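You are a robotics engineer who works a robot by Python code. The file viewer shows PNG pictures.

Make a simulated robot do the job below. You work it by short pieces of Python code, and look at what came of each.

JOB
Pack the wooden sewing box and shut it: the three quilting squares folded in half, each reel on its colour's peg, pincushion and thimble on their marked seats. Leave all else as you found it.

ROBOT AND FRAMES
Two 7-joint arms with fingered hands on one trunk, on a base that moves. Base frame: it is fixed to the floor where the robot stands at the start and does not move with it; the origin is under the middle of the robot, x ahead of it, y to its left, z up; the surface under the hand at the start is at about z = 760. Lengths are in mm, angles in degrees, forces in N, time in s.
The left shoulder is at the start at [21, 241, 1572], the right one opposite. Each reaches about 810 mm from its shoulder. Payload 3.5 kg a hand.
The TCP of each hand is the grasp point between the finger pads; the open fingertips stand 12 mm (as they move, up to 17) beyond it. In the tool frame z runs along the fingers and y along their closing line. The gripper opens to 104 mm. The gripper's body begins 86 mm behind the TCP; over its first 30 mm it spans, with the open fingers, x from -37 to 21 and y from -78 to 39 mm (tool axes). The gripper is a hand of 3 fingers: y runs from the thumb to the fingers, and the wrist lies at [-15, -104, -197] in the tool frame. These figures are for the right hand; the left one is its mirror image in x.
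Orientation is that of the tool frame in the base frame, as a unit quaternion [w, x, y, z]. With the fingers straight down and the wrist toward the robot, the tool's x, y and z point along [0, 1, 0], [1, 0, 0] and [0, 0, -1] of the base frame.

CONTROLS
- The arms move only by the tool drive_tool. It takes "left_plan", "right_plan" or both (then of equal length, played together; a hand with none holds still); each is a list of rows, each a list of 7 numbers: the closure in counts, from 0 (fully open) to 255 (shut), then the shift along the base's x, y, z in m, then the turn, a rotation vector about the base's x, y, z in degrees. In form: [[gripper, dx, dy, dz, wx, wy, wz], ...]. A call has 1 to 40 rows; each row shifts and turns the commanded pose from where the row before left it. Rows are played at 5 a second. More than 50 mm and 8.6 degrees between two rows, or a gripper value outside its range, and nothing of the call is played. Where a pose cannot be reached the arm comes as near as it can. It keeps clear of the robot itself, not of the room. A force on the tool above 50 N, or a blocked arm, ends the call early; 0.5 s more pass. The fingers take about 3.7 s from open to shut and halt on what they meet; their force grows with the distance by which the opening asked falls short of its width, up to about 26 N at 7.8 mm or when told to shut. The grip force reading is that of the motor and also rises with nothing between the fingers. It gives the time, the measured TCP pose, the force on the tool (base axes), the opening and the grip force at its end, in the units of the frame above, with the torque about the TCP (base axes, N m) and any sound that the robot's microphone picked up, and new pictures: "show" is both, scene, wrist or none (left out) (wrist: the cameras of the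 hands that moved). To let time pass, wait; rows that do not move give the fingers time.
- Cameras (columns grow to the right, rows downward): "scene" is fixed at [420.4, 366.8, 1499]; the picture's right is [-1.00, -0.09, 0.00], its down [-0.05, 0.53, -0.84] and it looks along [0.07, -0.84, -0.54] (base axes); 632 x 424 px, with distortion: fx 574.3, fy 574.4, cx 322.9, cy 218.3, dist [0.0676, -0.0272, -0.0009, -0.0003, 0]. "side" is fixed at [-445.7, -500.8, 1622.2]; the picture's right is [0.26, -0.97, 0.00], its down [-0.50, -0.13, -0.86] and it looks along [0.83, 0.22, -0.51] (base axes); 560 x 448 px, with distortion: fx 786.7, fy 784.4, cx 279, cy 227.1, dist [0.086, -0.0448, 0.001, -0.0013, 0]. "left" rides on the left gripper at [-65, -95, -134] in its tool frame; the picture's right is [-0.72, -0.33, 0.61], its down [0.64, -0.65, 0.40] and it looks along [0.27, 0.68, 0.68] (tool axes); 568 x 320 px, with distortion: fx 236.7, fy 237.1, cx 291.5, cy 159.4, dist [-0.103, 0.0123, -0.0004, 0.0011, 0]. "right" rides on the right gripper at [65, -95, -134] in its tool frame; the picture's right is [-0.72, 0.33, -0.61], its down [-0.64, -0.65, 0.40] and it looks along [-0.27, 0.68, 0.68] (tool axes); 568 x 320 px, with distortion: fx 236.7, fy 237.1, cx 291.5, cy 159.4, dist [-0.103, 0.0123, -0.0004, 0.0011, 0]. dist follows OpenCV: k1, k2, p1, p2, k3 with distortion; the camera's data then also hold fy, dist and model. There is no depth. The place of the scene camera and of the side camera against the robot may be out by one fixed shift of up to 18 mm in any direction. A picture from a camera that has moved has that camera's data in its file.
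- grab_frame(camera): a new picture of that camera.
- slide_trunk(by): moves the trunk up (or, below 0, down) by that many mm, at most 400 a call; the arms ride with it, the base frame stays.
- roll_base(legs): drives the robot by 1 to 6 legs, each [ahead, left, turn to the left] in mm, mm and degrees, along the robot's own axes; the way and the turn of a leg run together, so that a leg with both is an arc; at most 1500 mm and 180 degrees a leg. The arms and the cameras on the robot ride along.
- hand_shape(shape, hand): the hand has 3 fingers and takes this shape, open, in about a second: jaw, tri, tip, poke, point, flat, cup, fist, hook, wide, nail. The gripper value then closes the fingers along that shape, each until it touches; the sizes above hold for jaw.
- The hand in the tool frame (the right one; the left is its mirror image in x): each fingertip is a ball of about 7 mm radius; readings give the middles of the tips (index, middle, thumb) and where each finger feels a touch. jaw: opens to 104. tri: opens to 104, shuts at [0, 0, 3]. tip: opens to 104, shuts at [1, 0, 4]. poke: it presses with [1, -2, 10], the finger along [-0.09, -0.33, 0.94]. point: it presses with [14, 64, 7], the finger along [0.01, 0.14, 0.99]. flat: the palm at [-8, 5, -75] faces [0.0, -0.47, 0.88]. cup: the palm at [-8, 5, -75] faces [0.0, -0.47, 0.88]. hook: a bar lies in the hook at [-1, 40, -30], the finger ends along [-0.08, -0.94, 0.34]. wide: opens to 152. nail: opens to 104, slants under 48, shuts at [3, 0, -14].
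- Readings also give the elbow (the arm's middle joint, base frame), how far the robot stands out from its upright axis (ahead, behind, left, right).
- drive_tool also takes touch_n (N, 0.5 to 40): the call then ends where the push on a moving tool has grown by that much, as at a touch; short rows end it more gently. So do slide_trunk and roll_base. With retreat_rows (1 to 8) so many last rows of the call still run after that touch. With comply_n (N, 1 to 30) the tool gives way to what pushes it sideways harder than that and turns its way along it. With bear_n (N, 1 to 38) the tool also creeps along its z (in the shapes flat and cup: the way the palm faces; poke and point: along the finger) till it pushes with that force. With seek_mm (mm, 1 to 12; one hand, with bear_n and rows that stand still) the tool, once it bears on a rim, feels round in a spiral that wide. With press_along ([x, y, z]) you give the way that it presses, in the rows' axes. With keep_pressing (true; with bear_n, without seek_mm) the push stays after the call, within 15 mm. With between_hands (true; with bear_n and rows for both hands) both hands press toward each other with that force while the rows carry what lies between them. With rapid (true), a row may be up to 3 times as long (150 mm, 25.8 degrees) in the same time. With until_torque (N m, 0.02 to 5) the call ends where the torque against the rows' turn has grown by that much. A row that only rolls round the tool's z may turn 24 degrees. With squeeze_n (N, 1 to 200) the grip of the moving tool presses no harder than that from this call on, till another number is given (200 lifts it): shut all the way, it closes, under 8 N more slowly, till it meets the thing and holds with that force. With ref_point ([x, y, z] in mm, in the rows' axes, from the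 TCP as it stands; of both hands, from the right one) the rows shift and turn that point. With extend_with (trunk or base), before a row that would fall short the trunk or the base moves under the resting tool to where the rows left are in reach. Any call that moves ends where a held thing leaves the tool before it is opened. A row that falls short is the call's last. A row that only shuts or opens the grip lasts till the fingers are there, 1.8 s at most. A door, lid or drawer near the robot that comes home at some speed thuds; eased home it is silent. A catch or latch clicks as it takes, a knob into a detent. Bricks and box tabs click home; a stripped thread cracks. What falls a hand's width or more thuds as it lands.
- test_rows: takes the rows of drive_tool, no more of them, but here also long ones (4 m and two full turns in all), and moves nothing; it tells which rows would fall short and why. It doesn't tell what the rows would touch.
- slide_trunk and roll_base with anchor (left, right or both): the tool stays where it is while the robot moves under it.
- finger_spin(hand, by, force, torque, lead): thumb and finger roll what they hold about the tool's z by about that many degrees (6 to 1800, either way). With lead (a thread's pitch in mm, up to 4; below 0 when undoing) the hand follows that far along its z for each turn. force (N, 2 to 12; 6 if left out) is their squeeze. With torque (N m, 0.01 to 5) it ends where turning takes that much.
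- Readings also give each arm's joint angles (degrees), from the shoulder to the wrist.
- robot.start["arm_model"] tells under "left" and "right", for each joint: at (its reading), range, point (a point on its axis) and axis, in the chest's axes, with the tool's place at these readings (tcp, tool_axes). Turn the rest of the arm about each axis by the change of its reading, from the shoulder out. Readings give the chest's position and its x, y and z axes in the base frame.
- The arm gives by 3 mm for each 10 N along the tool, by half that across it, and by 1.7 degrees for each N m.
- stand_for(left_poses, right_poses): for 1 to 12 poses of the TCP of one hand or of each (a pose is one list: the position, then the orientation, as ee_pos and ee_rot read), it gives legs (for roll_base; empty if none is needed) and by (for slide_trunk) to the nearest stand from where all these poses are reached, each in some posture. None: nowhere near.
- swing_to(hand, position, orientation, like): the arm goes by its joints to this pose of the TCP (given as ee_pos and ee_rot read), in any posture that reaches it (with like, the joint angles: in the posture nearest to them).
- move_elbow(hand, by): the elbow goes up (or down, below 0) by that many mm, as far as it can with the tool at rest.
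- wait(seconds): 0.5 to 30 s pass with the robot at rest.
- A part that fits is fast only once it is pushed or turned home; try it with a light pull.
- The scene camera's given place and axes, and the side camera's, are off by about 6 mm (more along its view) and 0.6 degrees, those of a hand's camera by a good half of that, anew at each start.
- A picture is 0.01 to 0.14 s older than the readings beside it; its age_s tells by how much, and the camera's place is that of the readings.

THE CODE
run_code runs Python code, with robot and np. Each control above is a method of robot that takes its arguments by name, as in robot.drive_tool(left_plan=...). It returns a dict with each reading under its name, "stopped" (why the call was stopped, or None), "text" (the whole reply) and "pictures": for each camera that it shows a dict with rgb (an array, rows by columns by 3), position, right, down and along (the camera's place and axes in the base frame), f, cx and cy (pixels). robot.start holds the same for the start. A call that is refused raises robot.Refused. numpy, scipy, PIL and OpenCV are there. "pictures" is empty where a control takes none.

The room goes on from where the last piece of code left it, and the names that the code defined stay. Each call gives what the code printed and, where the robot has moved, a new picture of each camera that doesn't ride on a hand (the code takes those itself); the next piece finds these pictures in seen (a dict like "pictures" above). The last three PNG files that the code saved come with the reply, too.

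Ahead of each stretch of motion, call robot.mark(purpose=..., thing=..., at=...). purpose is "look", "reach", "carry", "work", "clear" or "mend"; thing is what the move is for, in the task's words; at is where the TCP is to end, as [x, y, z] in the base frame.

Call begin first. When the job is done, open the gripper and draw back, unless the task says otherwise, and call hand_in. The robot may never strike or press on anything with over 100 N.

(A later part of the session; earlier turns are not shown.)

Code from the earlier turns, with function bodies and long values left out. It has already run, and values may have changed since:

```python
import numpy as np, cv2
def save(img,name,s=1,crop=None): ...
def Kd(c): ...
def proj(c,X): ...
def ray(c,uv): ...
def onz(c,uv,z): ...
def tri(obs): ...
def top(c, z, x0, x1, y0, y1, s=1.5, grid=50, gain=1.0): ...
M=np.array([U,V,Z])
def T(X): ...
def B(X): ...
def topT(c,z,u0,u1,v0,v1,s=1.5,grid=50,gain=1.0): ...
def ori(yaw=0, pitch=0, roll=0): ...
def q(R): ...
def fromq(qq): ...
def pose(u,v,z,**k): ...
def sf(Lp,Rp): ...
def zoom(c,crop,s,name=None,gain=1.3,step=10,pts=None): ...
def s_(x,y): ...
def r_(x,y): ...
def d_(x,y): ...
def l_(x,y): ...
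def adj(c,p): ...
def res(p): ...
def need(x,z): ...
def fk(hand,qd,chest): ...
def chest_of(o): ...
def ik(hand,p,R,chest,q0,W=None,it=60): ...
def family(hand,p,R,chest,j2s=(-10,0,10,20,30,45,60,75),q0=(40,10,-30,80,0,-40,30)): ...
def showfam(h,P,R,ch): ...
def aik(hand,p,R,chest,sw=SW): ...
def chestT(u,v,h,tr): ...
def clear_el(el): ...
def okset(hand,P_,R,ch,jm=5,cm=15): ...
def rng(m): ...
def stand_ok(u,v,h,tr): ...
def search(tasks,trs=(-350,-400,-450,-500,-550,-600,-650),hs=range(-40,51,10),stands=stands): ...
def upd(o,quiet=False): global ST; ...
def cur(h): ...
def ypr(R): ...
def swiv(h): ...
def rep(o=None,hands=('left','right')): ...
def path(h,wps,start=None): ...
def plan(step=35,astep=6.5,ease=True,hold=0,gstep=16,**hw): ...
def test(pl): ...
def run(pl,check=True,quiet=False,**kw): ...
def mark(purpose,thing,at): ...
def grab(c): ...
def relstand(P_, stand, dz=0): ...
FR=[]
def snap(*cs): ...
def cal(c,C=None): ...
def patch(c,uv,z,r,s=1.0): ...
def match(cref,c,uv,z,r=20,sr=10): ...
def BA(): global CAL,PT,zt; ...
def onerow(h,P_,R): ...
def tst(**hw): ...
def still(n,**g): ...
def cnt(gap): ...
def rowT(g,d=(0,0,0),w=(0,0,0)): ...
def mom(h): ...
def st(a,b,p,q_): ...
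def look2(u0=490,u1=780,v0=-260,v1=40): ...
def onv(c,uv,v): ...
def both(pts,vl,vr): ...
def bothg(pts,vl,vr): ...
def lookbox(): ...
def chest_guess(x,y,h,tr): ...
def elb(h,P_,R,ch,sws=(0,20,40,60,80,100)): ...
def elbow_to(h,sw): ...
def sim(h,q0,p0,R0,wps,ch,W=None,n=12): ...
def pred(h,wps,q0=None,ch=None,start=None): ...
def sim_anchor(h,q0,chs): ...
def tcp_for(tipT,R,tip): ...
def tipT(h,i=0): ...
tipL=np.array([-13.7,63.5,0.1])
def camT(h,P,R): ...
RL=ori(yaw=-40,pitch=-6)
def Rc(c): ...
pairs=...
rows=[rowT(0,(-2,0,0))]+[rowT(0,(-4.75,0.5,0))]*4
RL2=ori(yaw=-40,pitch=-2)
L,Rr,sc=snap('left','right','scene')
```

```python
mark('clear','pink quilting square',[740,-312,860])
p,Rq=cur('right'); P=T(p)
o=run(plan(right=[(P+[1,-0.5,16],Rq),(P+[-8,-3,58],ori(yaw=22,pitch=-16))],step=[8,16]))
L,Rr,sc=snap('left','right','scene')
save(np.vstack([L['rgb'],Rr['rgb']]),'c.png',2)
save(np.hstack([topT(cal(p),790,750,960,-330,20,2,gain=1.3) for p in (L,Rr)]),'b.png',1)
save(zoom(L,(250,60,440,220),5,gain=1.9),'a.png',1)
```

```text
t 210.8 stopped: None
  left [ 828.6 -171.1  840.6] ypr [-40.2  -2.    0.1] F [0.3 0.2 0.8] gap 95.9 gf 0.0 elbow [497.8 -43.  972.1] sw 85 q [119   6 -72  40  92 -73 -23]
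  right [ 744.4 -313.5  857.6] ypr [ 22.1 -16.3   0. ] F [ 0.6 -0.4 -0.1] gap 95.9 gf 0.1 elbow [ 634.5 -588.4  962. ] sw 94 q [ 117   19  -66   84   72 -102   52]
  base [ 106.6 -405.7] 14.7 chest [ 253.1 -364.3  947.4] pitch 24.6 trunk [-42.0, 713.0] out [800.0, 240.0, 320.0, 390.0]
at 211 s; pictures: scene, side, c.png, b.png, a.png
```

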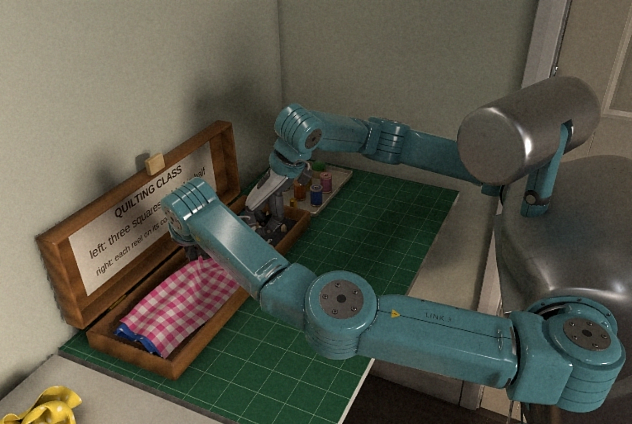

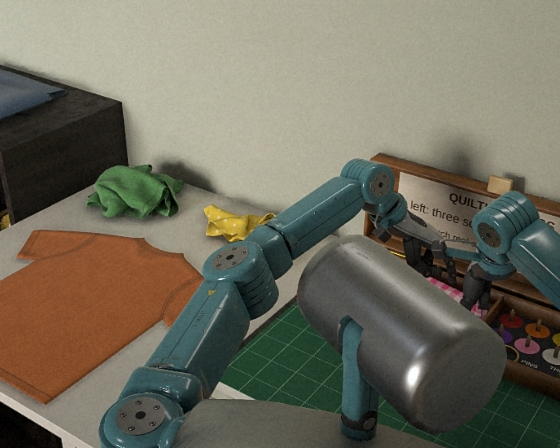

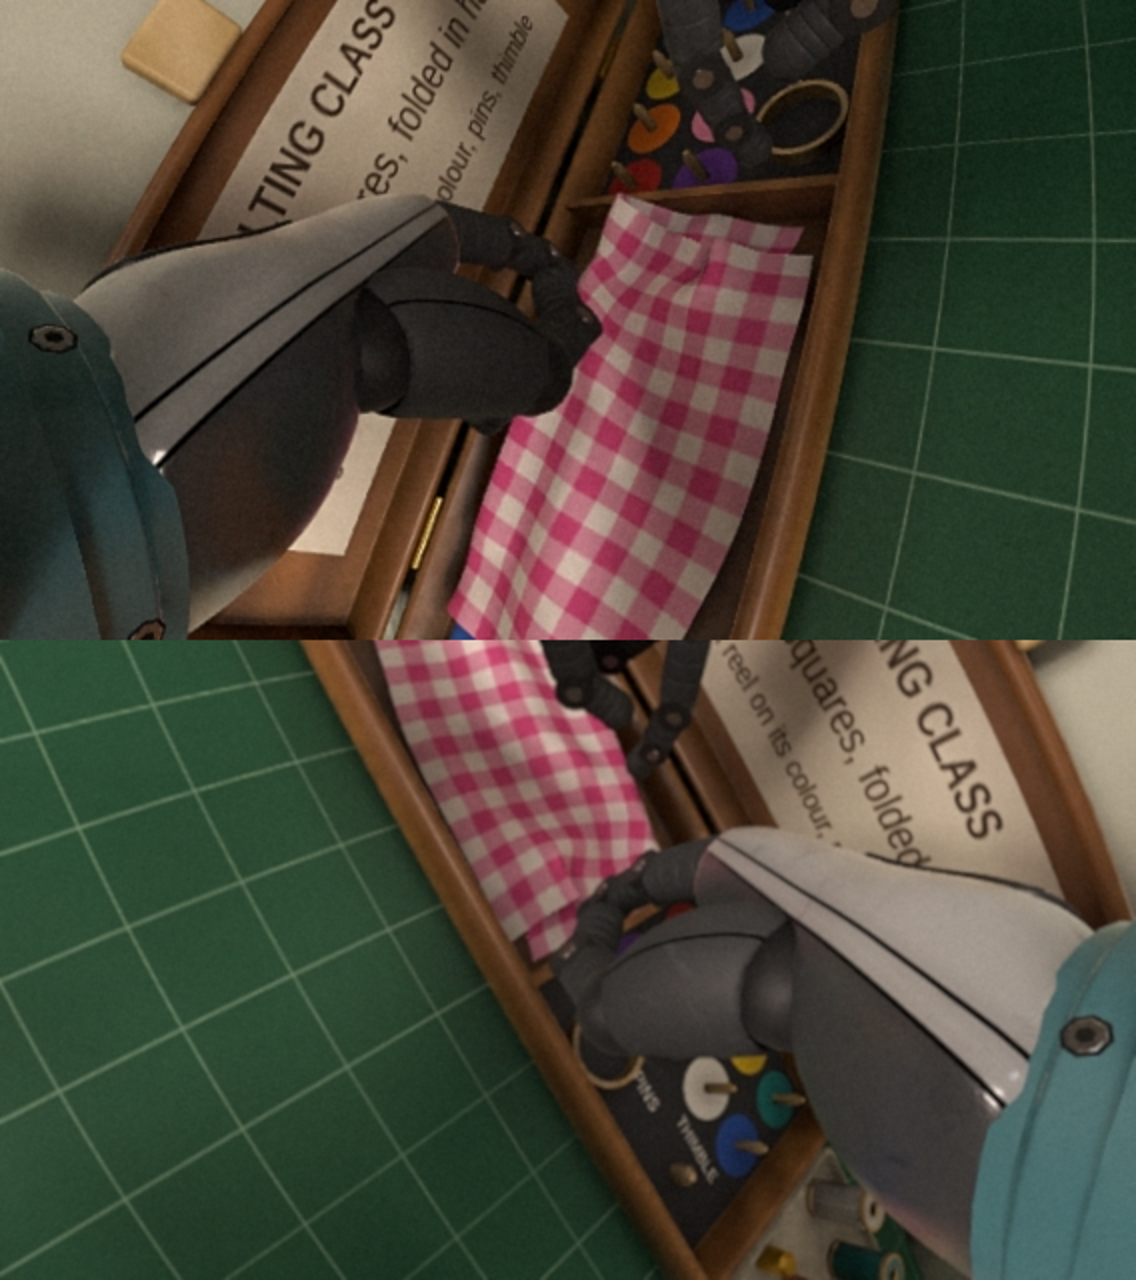

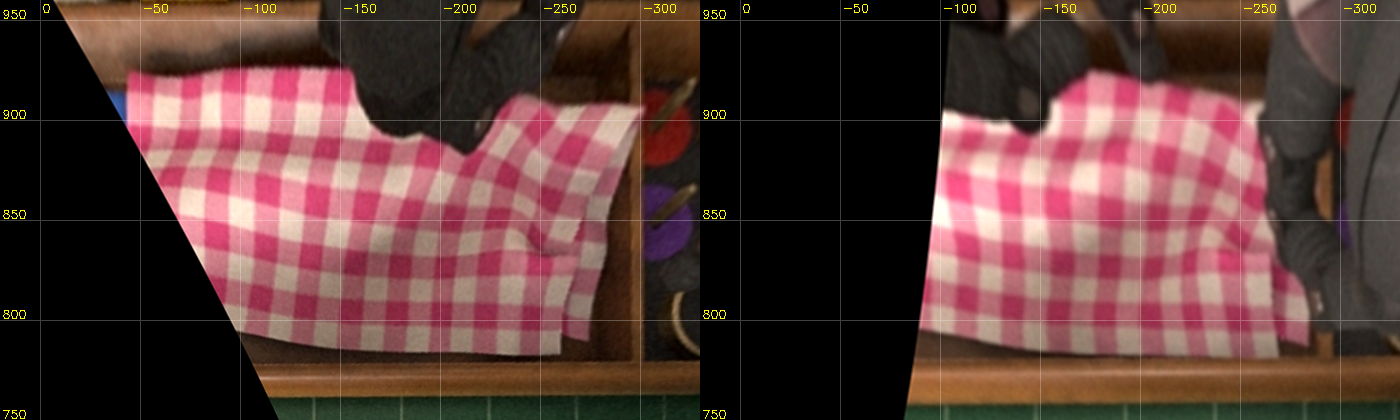

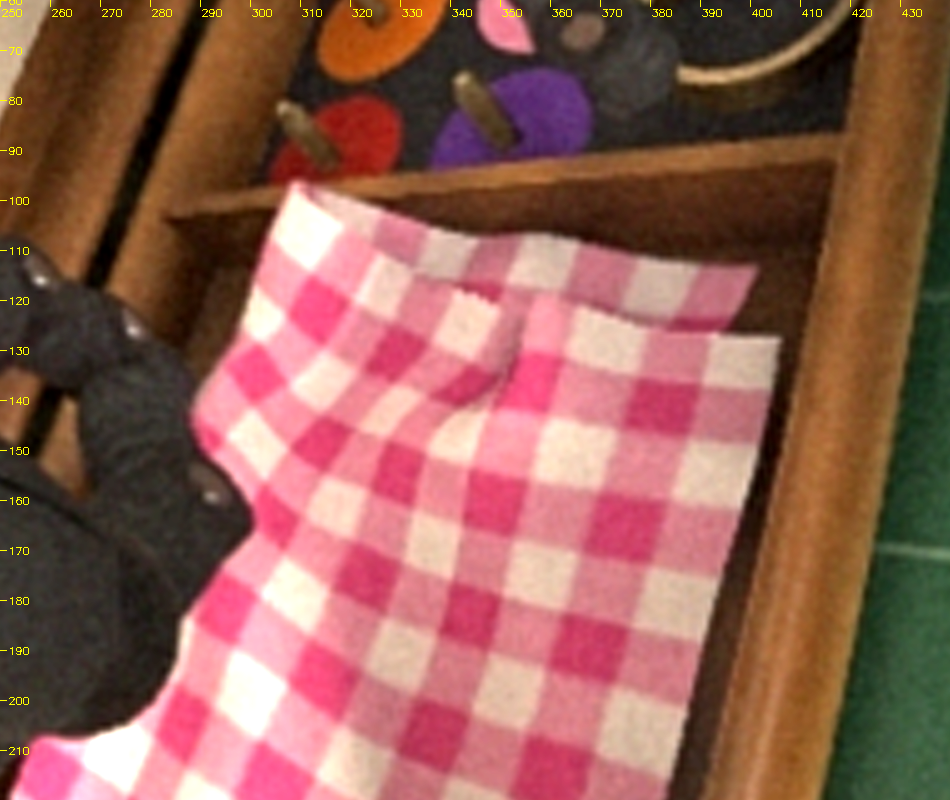

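```python
print(len(FR))
def seen_in(P,names=('left','right'),m=15):
    out=[]
    for i,p in enumerate(FR):
        if p['name'] in names:
            c=cal(p); uv=proj(c,B(P))[0]; H,W=p['rgb'].shape[:2]
            if m<uv[0]<W-m and m<uv[1]<H-m: out.append((i,p['name'],uv.round(),round(float(np.linalg.norm(B(P)-c['position']))),T(c['position']).round()))
    return out
cand=seen_in([887,-392,785])
tiles=[]
for i,n,uv,d,pos in cand:
    im=topT(cal(FR[i]),771,770,950,-500,-290,1.2,grid=1000,gain=1.5).copy()
    cv2.putText(im,f'{i}{n[0]} {d}',(2,14),cv2.FONT_HERSHEY_SIMPLEX,.5,(255,255,0),1); tiles.append(im)
print(len(tiles))
W=8
while len(tiles)%W: tiles.append(np.zeros_like(tiles[0]))
save(np.vstack([np.hstack(tiles[i:i+W]) for i in range(0,len(tiles),W)]),'a.png',1)
```

```text
147
61
at 211 s; pictures: none, as the robot has not moved
```

```python
big=np.vstack([np.hstack(tiles[i:i+W]) for i in range(0,len(tiles),W)]); print(big.shape)
save(big[:big.shape[0]//2],'a.png',1); save(big[big.shape[0]//2:],'b.png',1)
```

```text
(1728, 2016, 3)
at 211 s; pictures: none, as the robot has not moved
```

```python
tl=tiles[:61]; W=7
while len(tl)%W: tl.append(np.zeros_like(tl[0]))
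big=np.vstack([np.hstack(tl[i:i+W]) for i in range(0,len(tl),W)]); print(big.shape)
save(big[:216*5],'a.png',1); save(big[216*5:],'b.png',1)
```

```text
(1944, 1764, 3)
at 211 s; pictures: a.png, b.png
```

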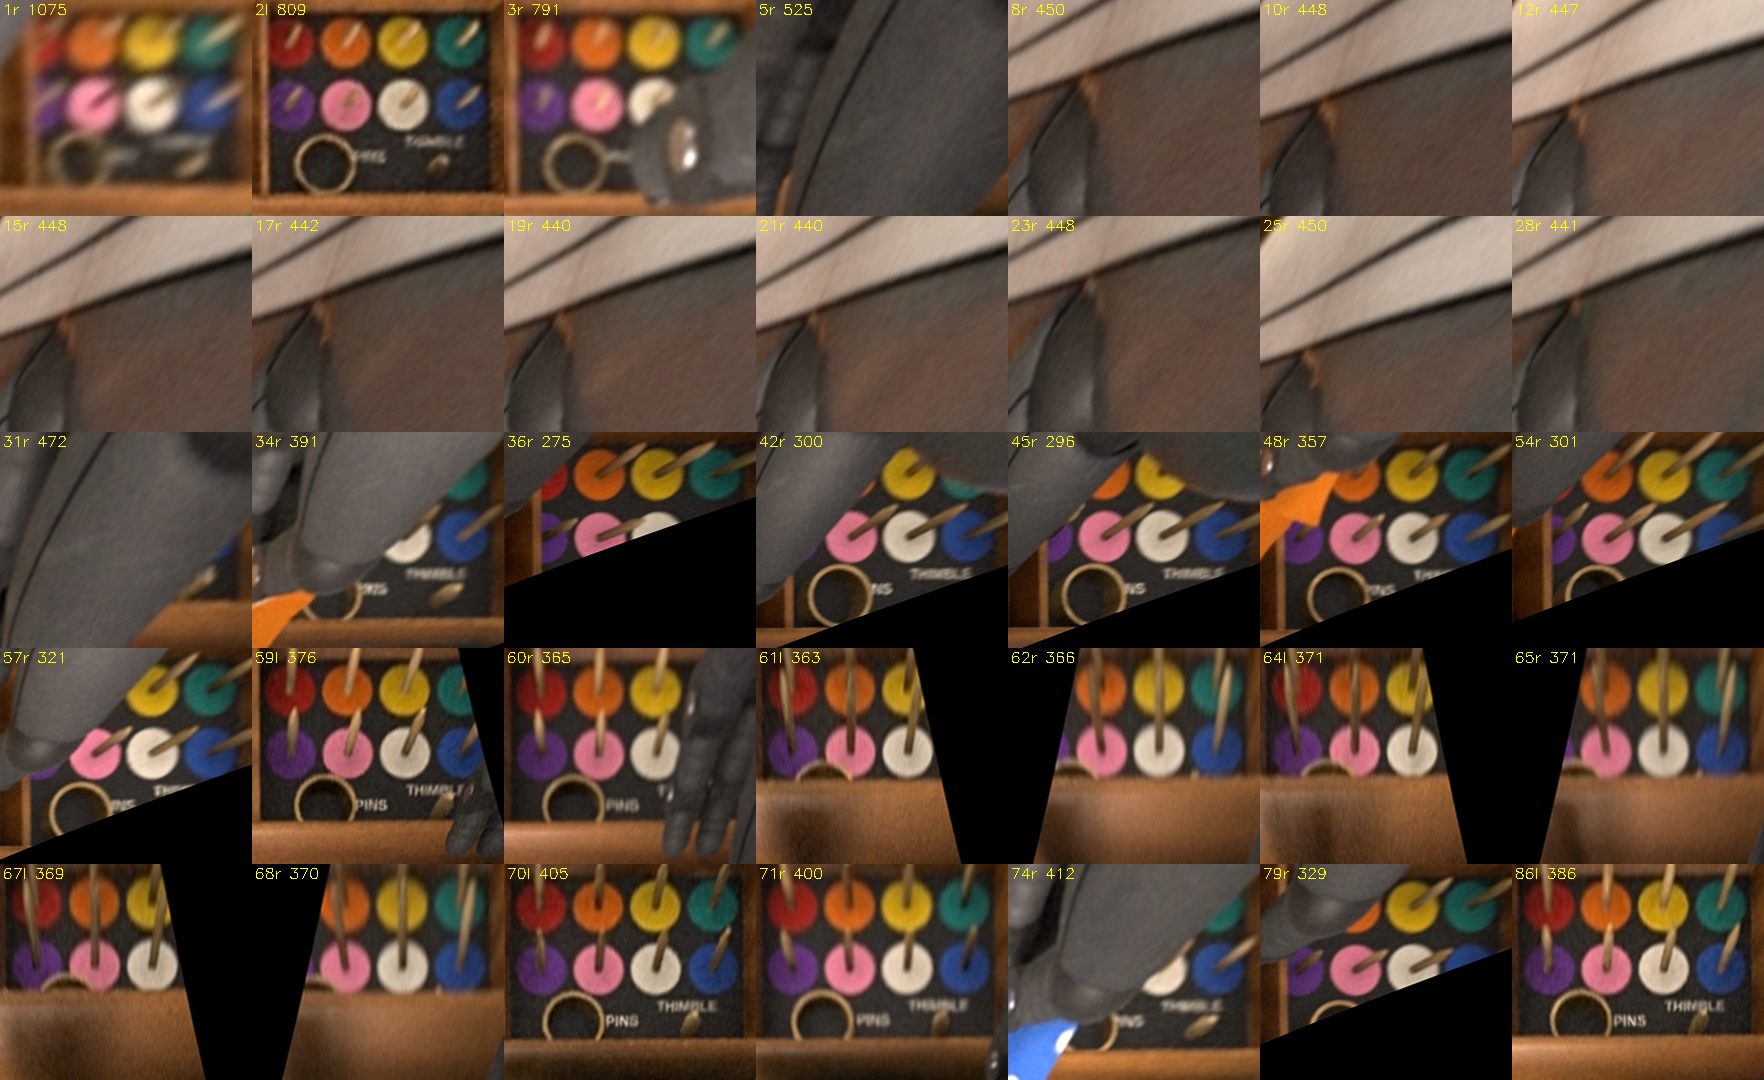

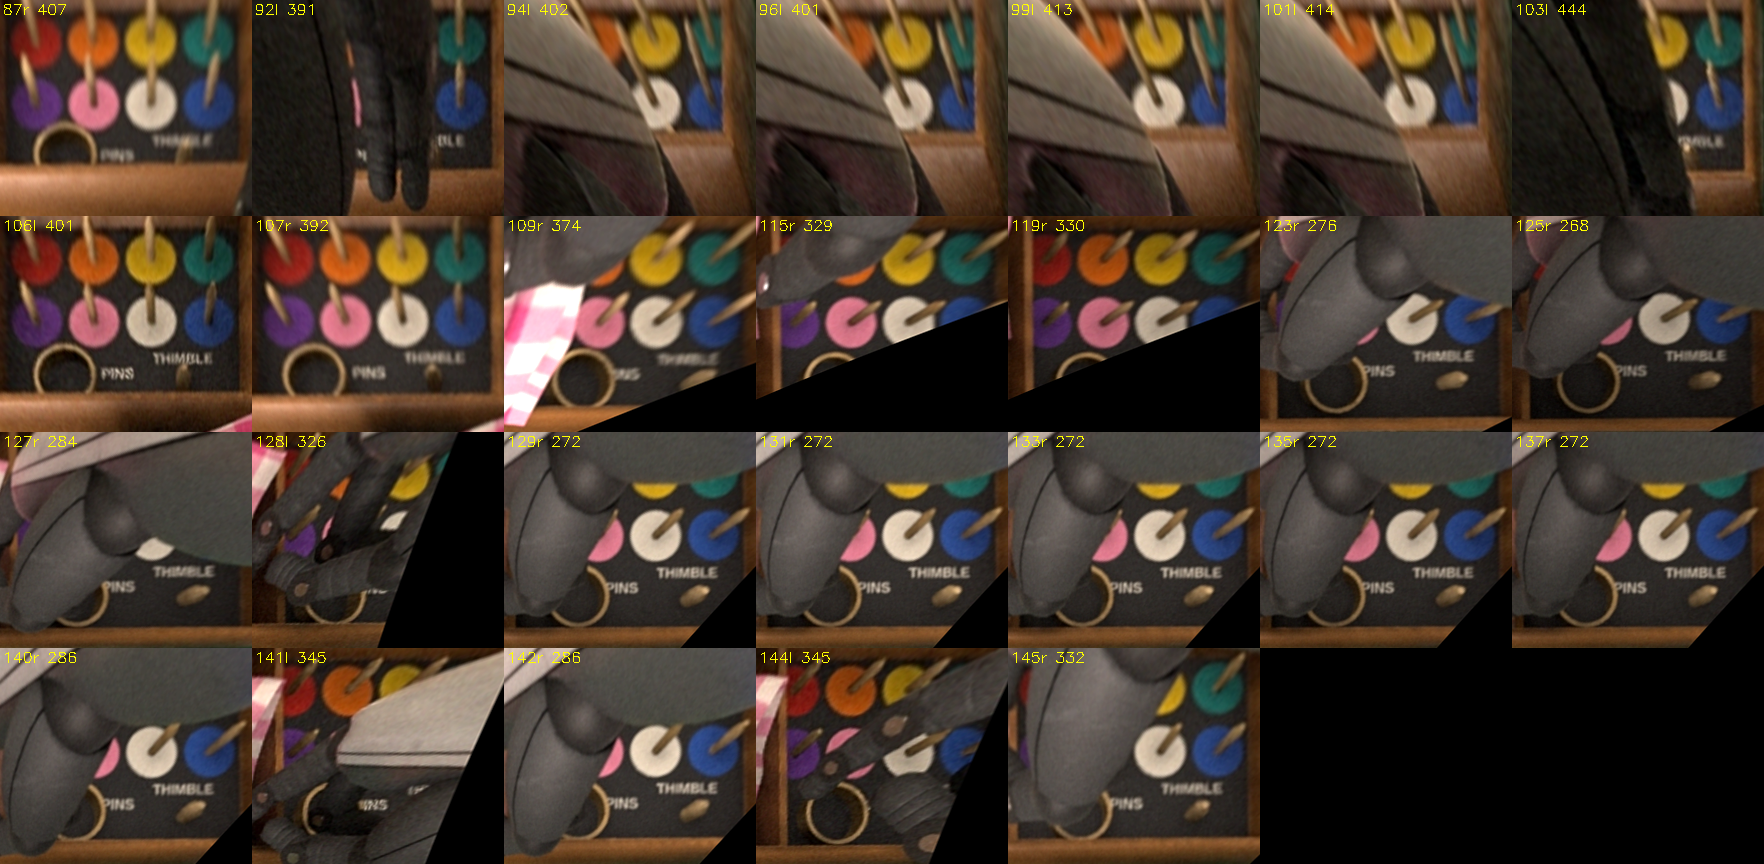

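```python
from scipy.ndimage import map_coordinates, gaussian_filter
names=['red','orange','yellow','teal','purple','pink','white','blue']
PEG0={n:np.array([913 if i<4 else 861,-321.7-47.2*(i%4)]) for i,n in enumerate(names)}
def samp(c,P):
    uv=proj(c,np.atleast_2d(P)@M); im=c['rgb'].astype(float)
    return np.stack([map_coordinates(im[...,k],[uv[:,1],uv[:,0]],order=1,cval=np.nan) for k in range(3)],1)
print(np.allclose(B([1,2,3]),np.array([1,2,3])@M))
def disc_edges(c,ctr,z,r0=20.5):
    pts=[]; rr=np.arange(r0-7,r0+7.01,.25)
    cols=[]
    for a in np.radians(np.arange(0,360,8)):
        P=np.c_[ctr[0]+rr*np.cos(a),ctr[1]+rr*np.sin(a),np.full(len(rr),z)]
        cols.append(samp(c,P))
    cols=np.array(cols); inn=np.nanmedian(cols[:,:8].reshape(-1,3),0); out=np.nanpercentile(cols[:,-14:-6].reshape(-1,3),25,axis=0)
    d=inn-out; 
    for a,s in zip(np.radians(np.arange(0,360,8)),cols):
        if np.isnan(s).any(): continue
        t=(s-out)@d/(d@d); resid=np.linalg.norm(s-out-np.outer(t,d),axis=1)/np.linalg.norm(d)
        if abs(t[:8].mean()-1)>.2 or resid[:44].max()>.22: continue
        k=np.argmax(t<.5)
        if k==0 or t[k:k+14].min()>.22: continue
        r=rr[k-1]+.25*(t[k-1]-.5)/(t[k-1]-t[k]); pts.append([ctr[0]+r*np.cos(a),ctr[1]+r*np.sin(a),z])
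    return np.array(pts)
from scipy.optimize import least_squares as lsq
OBS=[]
for i in [2,42,45,54,59,61,62,70,71,86,87,106,107,109,119,123,129,141,145,94,103]:
    c=cal(FR[i]); row=[]
    for n in names:
        try: e=disc_edges(c,PEG0[n],771)
        except Exception as ex: continue
        if len(e)<24: continue
        f_=lsq(lambda x: np.hypot(e[:,0]-x[0],e[:,1]-x[1])-x[2],[*PEG0[n],20.5],loss='soft_l1',f_scale=.3)
        OBS.append((i,FR[i]['name'],n,f_.x,len(e))); row.append(f"{n}:{f_.x[0]-PEG0[n][0]:+.1f},{f_.x[1]-PEG0[n][1]:+.1f} r{f_.x[2]:.1f}")
    print(i,FR[i]['name'][0],T(c['position']).round(),' | '.join(row))
```

```text
True
2 l [ 510.  -90. 1434.] orange:+0.6,+1.0 r20.4 | yellow:+1.0,+0.8 r20.5 | pink:+1.2,+0.6 r21.0 | white:+1.5,+0.3 r20.8
42 r [ 729. -177.  923.] yellow:+1.4,-0.8 r20.9 | pink:+0.9,-0.8 r20.8 | white:+1.5,-1.3 r21.3
45 r [ 731. -177.  916.] pink:+1.6,-1.4 r21.2 | white:+1.9,-2.3 r21.3
54 r [ 720. -178.  914.] yellow:-0.7,-0.9 r21.3 | pink:-0.4,-0.8 r21.1 | white:-0.4,-1.4 r21.3
59 l [ 582. -297.  983.] orange:+1.0,-0.5 r20.8 | yellow:+1.2,-0.9 r20.8 | purple:+1.1,-2.1 r21.3 | pink:+1.1,-0.9 r21.0 | white:+1.5,-1.3 r20.9
code112:14: RuntimeWarning: All-NaN slice encountered
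  cols=np.array(cols); inn=np.nanmedian(cols[:,:8].reshape(-1,3),0); out=np.nanpercentile(cols[:,-14:-6].reshape(-1,3),25,axis=0)
numpy/lib/_nanfunctions_impl.py:1617: RuntimeWarning: All-NaN slice encountered
  return fnb._ureduce(a,
61 l [ 547. -363.  906.] orange:+1.9,+0.8 r21.0 | pink:+2.5,+0.2 r20.9 | white:+2.6,-0.4 r21.0
62 r [ 543. -414.  907.] yellow:+2.9,+0.7 r21.2 | pink:+3.2,+0.7 r21.0 | white:+3.5,+0.2 r21.3
70 l [ 560. -341. 1019.] orange:+0.7,+0.6 r20.7 | yellow:+0.9,+0.1 r20.7 | pink:+1.0,+0.1 r20.9 | white:+1.3,-0.3 r20.9 | blue:+1.5,+0.3 r21.0
71 r [ 563. -392. 1019.] orange:+1.0,+1.1 r20.9 | yellow:+1.4,+0.6 r20.9 | pink:+1.6,+0.7 r21.0 | white:+2.0,+0.3 r21.1 | blue:+2.3,+0.6 r21.1
86 l [ 565. -347.  993.] orange:+1.0,+0.6 r20.7 | yellow:+1.4,+0.1 r20.9 | teal:+1.3,+0.3 r20.7 | pink:+1.3,+0.2 r20.9 | white:+1.6,-0.2 r20.9
87 r [ 536. -407.  991.] orange:+1.3,+1.2 r20.9 | yellow:+1.8,+0.8 r21.1 | pink:+2.1,+0.8 r21.2 | white:+2.4,+0.4 r21.2
106 l [ 565. -432. 1020.] orange:+0.2,+0.7 r20.6 | yellow:+0.6,+0.4 r20.9 | pink:+0.8,+0.4 r20.9 | white:+1.0,-0.0 r20.9
107 r [ 586. -478. 1021.] orange:+0.7,+1.3 r20.9 | yellow:+1.1,+0.9 r20.9 | pink:+1.3,+0.9 r21.1 | white:+1.5,+0.4 r21.2
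109 r [ 664. -173.  991.] yellow:-0.0,-0.1 r21.2 | teal:-0.2,-0.0 r20.9 | pink:+0.0,-0.2 r21.1 | white:+0.3,-0.7 r21.1 | blue:+0.5,-0.4 r20.9
119 r [ 734. -186.  991.] orange:-0.3,-0.1 r21.0 | yellow:-0.1,-0.7 r21.1 | pink:+0.1,-0.6 r21.1 | white:+0.3,-1.2 r21.2
123 r [ 758. -238.  974.] white:+1.7,-1.1 r20.0
129 r [ 721. -270.  963.] white:+2.4,-0.2 r21.1 | blue:+2.8,-0.5 r20.9
141 l [ 719. -160.  978.] orange:+0.7,-0.7 r20.7
145 r [ 674. -277. 1013.] white:+2.5,-0.7 r21.1 | blue:+2.6,-0.8 r20.9
94 l [ 545. -566.  907.] yellow:+1.5,+0.5 r21.1
103 l [ 543. -546. 1020.]
at 211 s; pictures: none, as the robot has not moved
```

```python
PEG={n:np.array([(913.1 if i<4 else 861.4)+0.3*(i%4),(-320.8 if i<4 else -321.2)-47.6*(i%4)]) for i,n in enumerate(names)}
def around(c,P,half,s,gain=1.6,pts=None,step=0):
    uv=proj(c,B(P))[0]; x0,y0=int(uv[0]-half),int(uv[1]-half)
    return zoom(c,(x0,y0,x0+2*half,y0+2*half),s,gain=gain,step=step,pts=None if pts is None else proj(c,np.array(pts,float)@M))
ims=[]
for i in [129,61,106,54,86,62]:
    c=cal(FR[i]); w=PEG['white']
    ims.append(around(c,[*w,785],22,7,pts=[[*w,z] for z in (771.5,790,800,805)]))
ims2=[]
for i in [129,123,106,70,109,2]:
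    c=cal(FR[i]); w=[805,-440]
    ims2.append(around(c,[*w,780],22,7,gain=2.2,pts=[[*w,z] for z in (771.5,780,790)]))
save(np.vstack([np.hstack(ims),np.hstack(ims2)]),'a.png',1)
ims=[]
for i in [42,106,70,144]:
    c=cal(FR[i]); w=np.array([808,-348]); an=np.radians(np.arange(0,360,30))
    ims.append(around(c,[*w,778],36,6,gain=2.2,pts=[[w[0]+24*np.cos(a),w[1]+24*np.sin(a),780] for a in an]))
save(np.hstack(ims),'b.png',1)
```

```text
at 211 s; pictures: a.png, b.png
```

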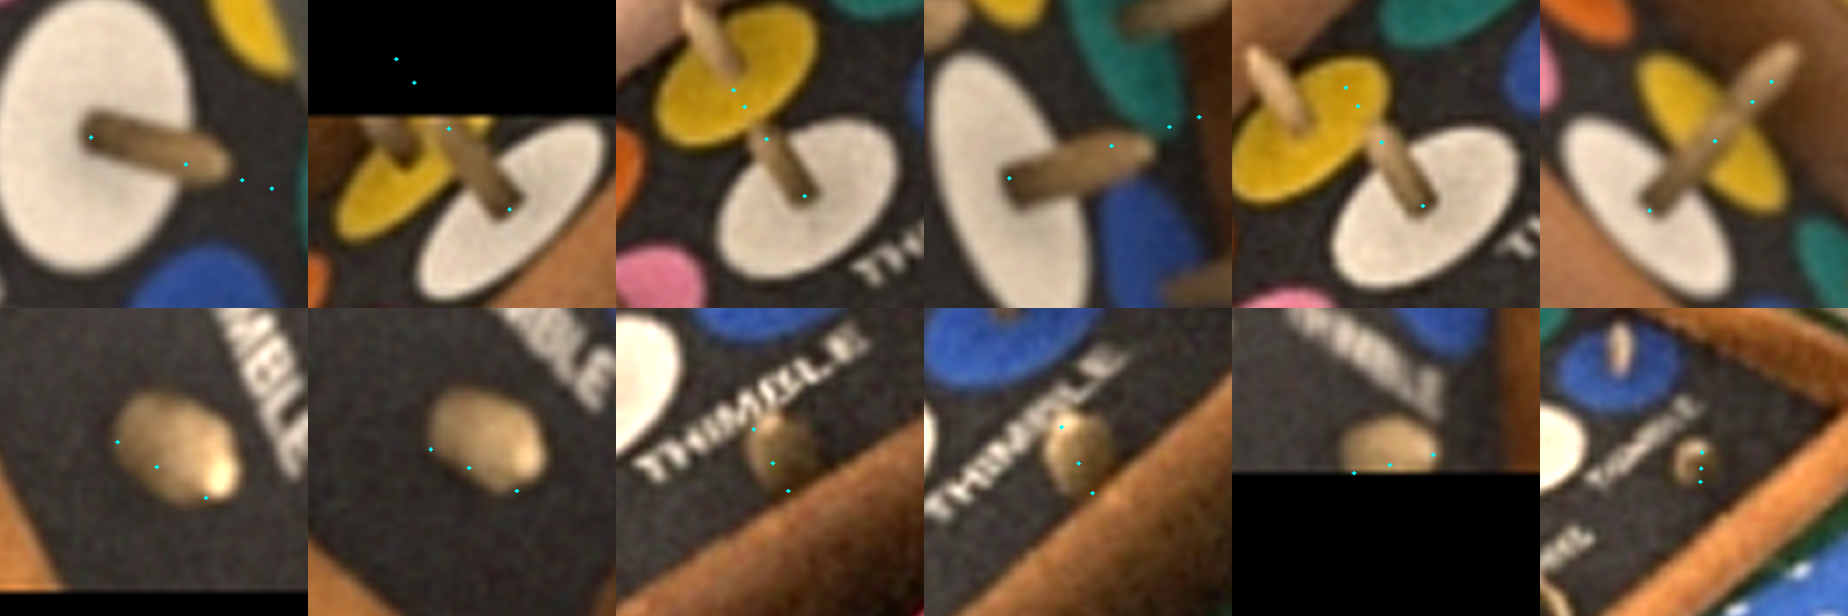

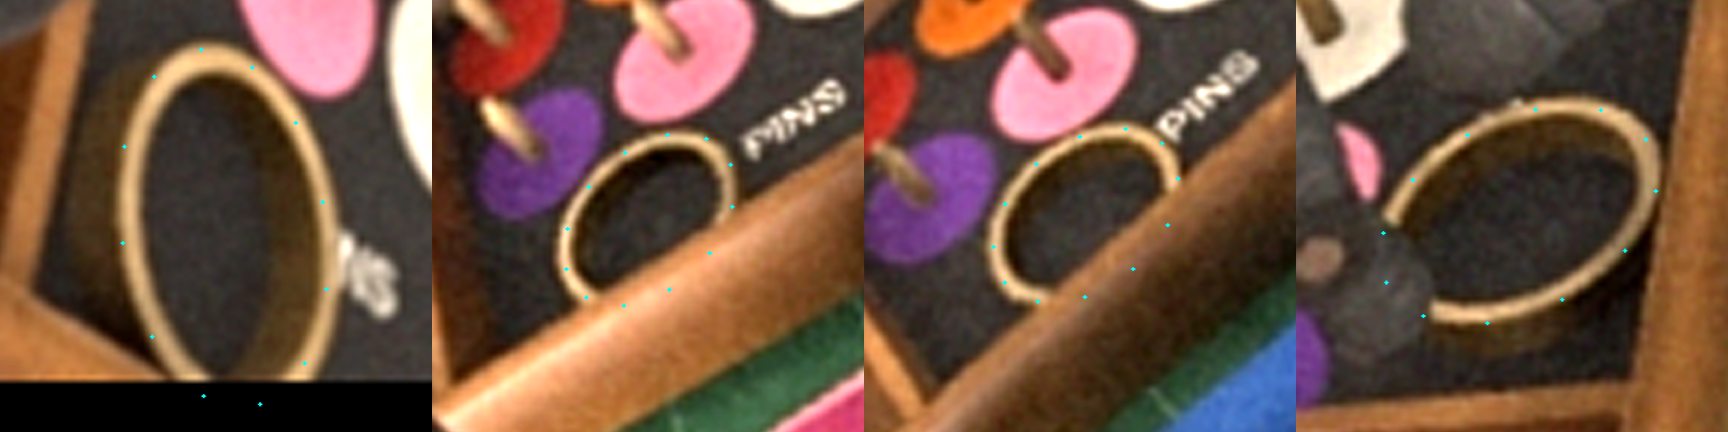

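```python
cand=seen_in([850,-620,800])
tiles=[]
for i,n,uv,d,pos in cand:
    if d>620: continue
    im=topT(cal(FR[i]),814,770,960,-770,-510,1.0,grid=1000,gain=1.7).copy()
    cv2.putText(im,f'{i}{n[0]} {d}',(2,14),cv2.FONT_HERSHEY_SIMPLEX,.5,(255,255,0),1); tiles.append(im)
print(len(tiles)); W=7
while len(tiles)%W: tiles.append(np.zeros_like(tiles[0]))
save(np.vstack([np.hstack(tiles[i:i+W]) for i in range(0,len(tiles),W)]),'a.png',1)
```

```text
30
at 211 s; pictures: a.png
```

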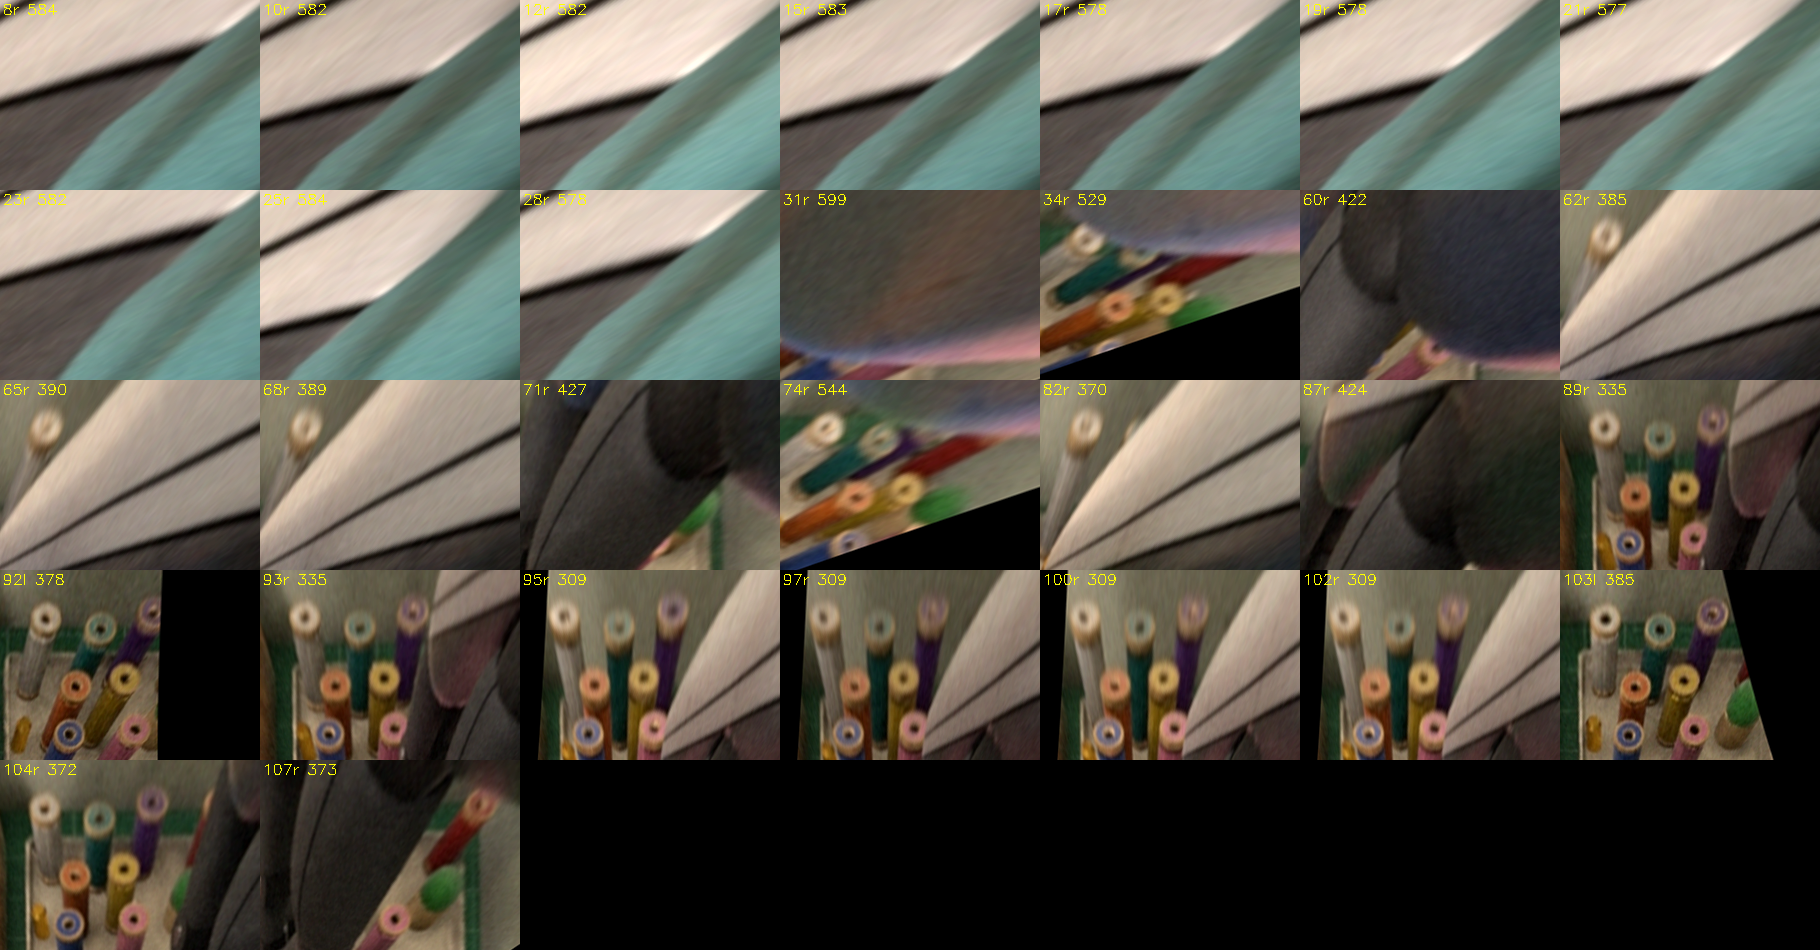

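```python
REEL={'blue':[794,-579],'orange':[843,-587],'yellow':[850,-635],'pink':[797,-643],'red':[912,-729],'purple':[917,-666],'teal':[899,-608],'white':[910,-554]}
def hole_px(c,P,rad=7):
    # darkest blob centroid near the projection of P (table coords)
    g=c['rgb'].astype(float).sum(2); P=np.array(P,float)
    for it in range(3):
        du,dv=np.meshgrid(np.arange(-rad,rad+.1,.5),np.arange(-rad,rad+.1,.5)); m=np.hypot(du,dv)<=rad
        Q=np.c_[P[0]+du[m],P[1]+dv[m],np.full(m.sum(),P[2])]
        s=samp(c,Q).sum(1)
        if np.isnan(s).any(): return None
        w=np.clip(np.percentile(s,62)-s,0,None)**1.5
        P=np.r_[(Q[:,:2]*w[:,None]).sum(0)/w.sum(),P[2]]
    return proj(c,B(P))[0],P
vis={'blue':[92,93,103,104,95,74],'orange':[92,93,103,104,95,74,34],'yellow':[92,93,103,104,95,74,34],'pink':[92,93,103,104,107,95],'white':[92,93,103,104,74,34,62],'teal':[92,93,103,104,74],'purple':[93,103,104,89],'red':[107]}
for n,fs in vis.items():
    obs=[]; loc=[]
    for i in fs:
        c=cal(FR[i]); r=hole_px(c,[*REEL[n],814])
        if r is None: continue
        obs.append((c,r[0])); loc.append((i,r[1][:2].round(1).tolist()))
    if len(obs)>1:
        X,e=tri(obs); print(n,T(X).round(1),'res',np.abs(e).max(1).round(1),loc)
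    else: print(n,loc)
a=zoom(cal(FR[103]),(270,0,460,140),7,gain=2.0); b=zoom(cal(FR[107]),(290,200,440,320),7,gain=2.2); c_=zoom(cal(FR[95]),(230,0,410,130),7,gain=2.2)
save(a,'a.png',1); save(b,'b.png',1); save(c_,'c.png',1)
```

```text
blue [ 794.4 -578.6  814.1] res [0.3 0.3 0.2 0.1 0.3] [(92, [795.2, -578.8]), (93, [794.0, -578.8]), (103, [794.2, -578.5]), (104, [794.4, -578.6]), (95, [795.5, -578.4])]
orange [ 841.7 -584.9  814.7] res [0.1 0.5 0.4 0.3 0.2 0.4 0.4] [(92, [843.0, -585.5]), (93, [843.4, -585.4]), (103, [841.8, -584.7]), (104, [842.3, -584.4]), (95, [844.9, -584.6]), (74, [841.8, -586.4]), (34, [843.1, -586.2])]
yellow [ 849.3 -633.7  814.7] res [0.3 0.4 0.4 0.2 0.3 0.3 0.4] [(92, [851.2, -634.4]), (93, [851.7, -634.1]), (103, [849.1, -634.0]), (104, [850.7, -634.0]), (95, [852.4, -633.8]), (74, [850.1, -634.3]), (34, [849.0, -634.8])]
pink [ 799.  -643.9  815. ] res [0.3 0.3 0.1 0.2 0.2 0.5] [(92, [800.1, -645.3]), (93, [801.0, -644.4]), (103, [800.0, -644.4]), (104, [800.4, -643.8]), (107, [800.5, -644.8]), (95, [800.4, -643.7])]
white [ 910.4 -555.1  814.4] res [0.1 0.3 0.3 0.4 0.8 0.7 0.3] [(92, [910.8, -555.4]), (93, [912.4, -555.1]), (103, [910.6, -555.6]), (104, [910.3, -554.6]), (74, [912.3, -554.9]), (34, [909.5, -556.1]), (62, [913.7, -556.4])]
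teal [ 898.6 -609.7  814.6] res [0.2 0.3 0.1 0.5 0.6] [(92, [900.2, -610.6]), (93, [900.8, -610.1]), (103, [900.0, -609.9]), (104, [901.0, -609.3]), (74, [897.2, -608.3])]
purple [ 919.4 -662.7  811.9] res [0.2 0.4 0.6 0.1] [(93, [914.4, -662.4]), (103, [914.1, -661.3]), (104, [917.1, -661.5]), (89, [914.6, -662.3])]
red [(107, [914.5, -727.8])]
at 211 s; pictures: a.png, b.png, c.png
```

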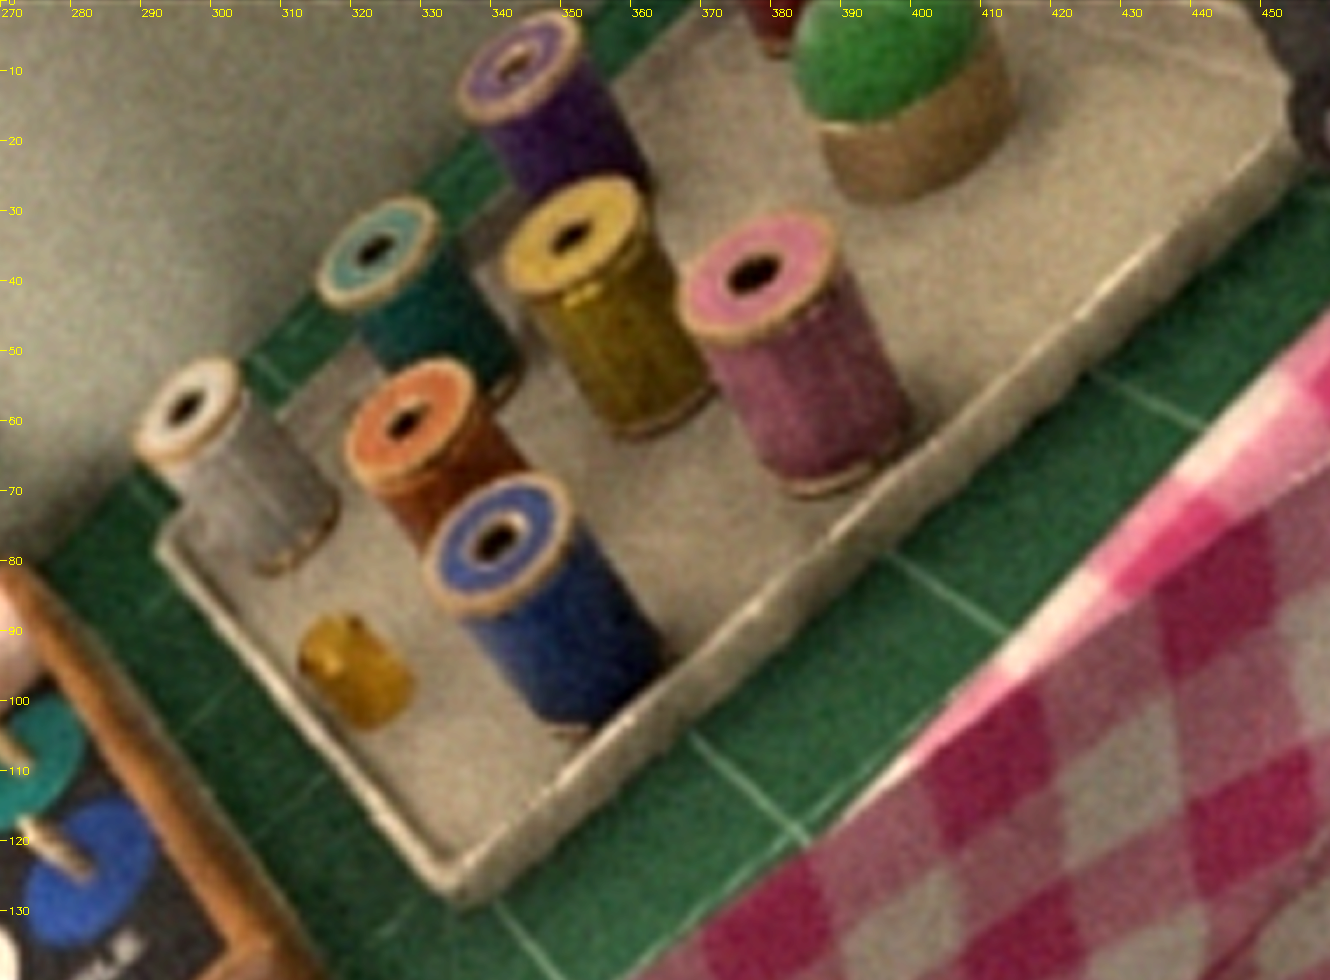

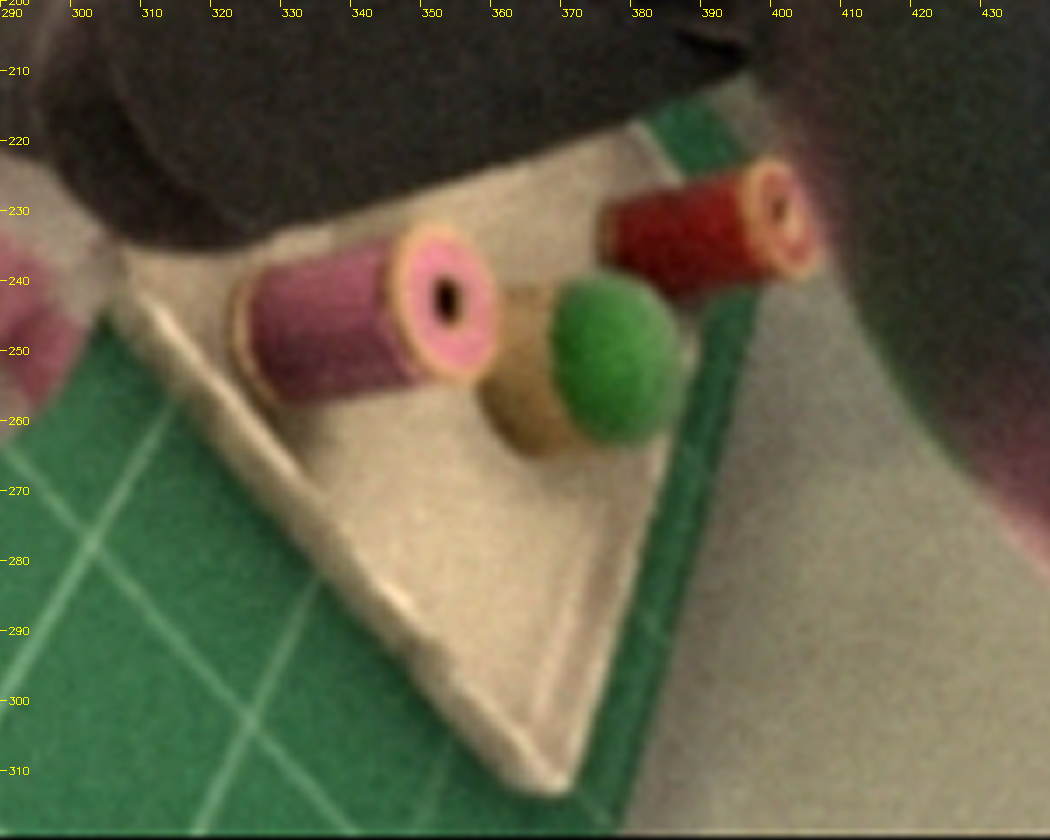

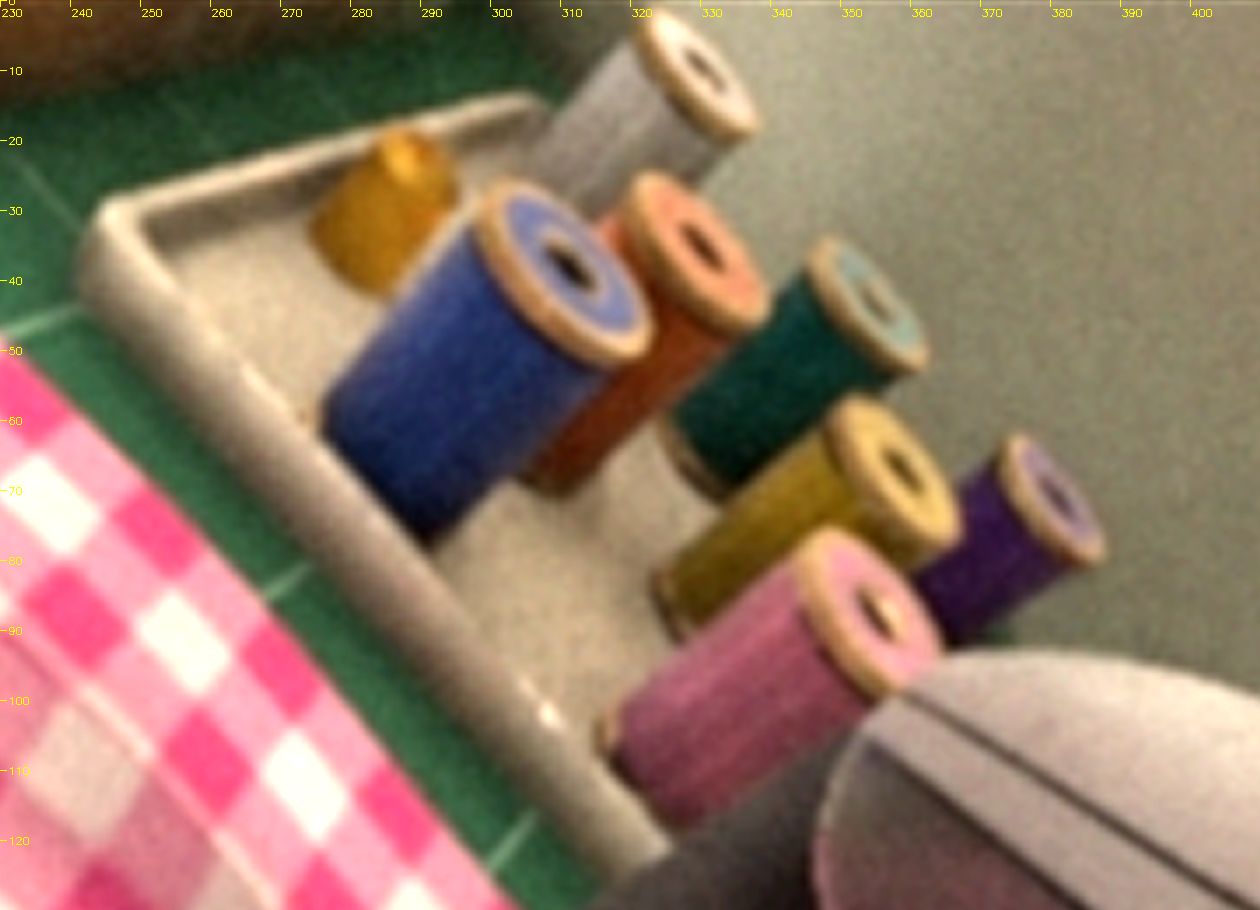

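```python
REEL={'blue':[794.2,-578.6],'orange':[841.7,-584.9],'yellow':[849.3,-633.8],'pink':[799,-644],'red':[913,-727.3],'purple':[913.8,-661.4],'teal':[898.7,-609.7],'white':[910.2,-555.1]}
def circ(c,r,z,n=16): a=np.radians(np.arange(0,360,360/n)); return [[c[0]+r*np.cos(t),c[1]+r*np.sin(t),z] for t in a]
X,e=tri([(cal(FR[103]),(318,93)),(cal(FR[95]),(288.5,23)),(cal(FR[104]),(229,73))]); print('thimble top',T(X),e)
ims=[]
for i in (103,95,104,93):
    c=cal(FR[i]); ims.append(around(c,[*REEL['pink'],792],33,6,gain=2.1,pts=circ(REEL['pink'],15.3,814.6)+circ(REEL['pink'],15.3,767)+circ(REEL['pink'],4.7,814.6,8)))
ims2=[]; th=[834,-543]
for i in (103,95,104,92):
    c=cal(FR[i]); ims2.append(around(c,[*th,777],18,11,gain=2.1,pts=circ(th,9.5,767,12)+circ(th,7.5,786,8)))
ims3=[]; pc=[850,-705]
for i,h in ((103,33),(107,33),(104,33),(74,33)):
    c=cal(FR[i]); ims3.append(around(c,[*pc,785],h,6,gain=2.3,pts=circ(pc,20,767)+circ(pc,20,787)+[[*pc,805]]))
save(np.vstack([np.hstack(ims),np.hstack(ims2),np.hstack(ims3)]),'a.png',1)
```

```text
thimble top [ 825.3 -543.3  794.1] [array([0.8, 1.2]), array([-0.4, -0.6]), array([ 1.5, -0.6])]
at 211 s; pictures: a.png
```

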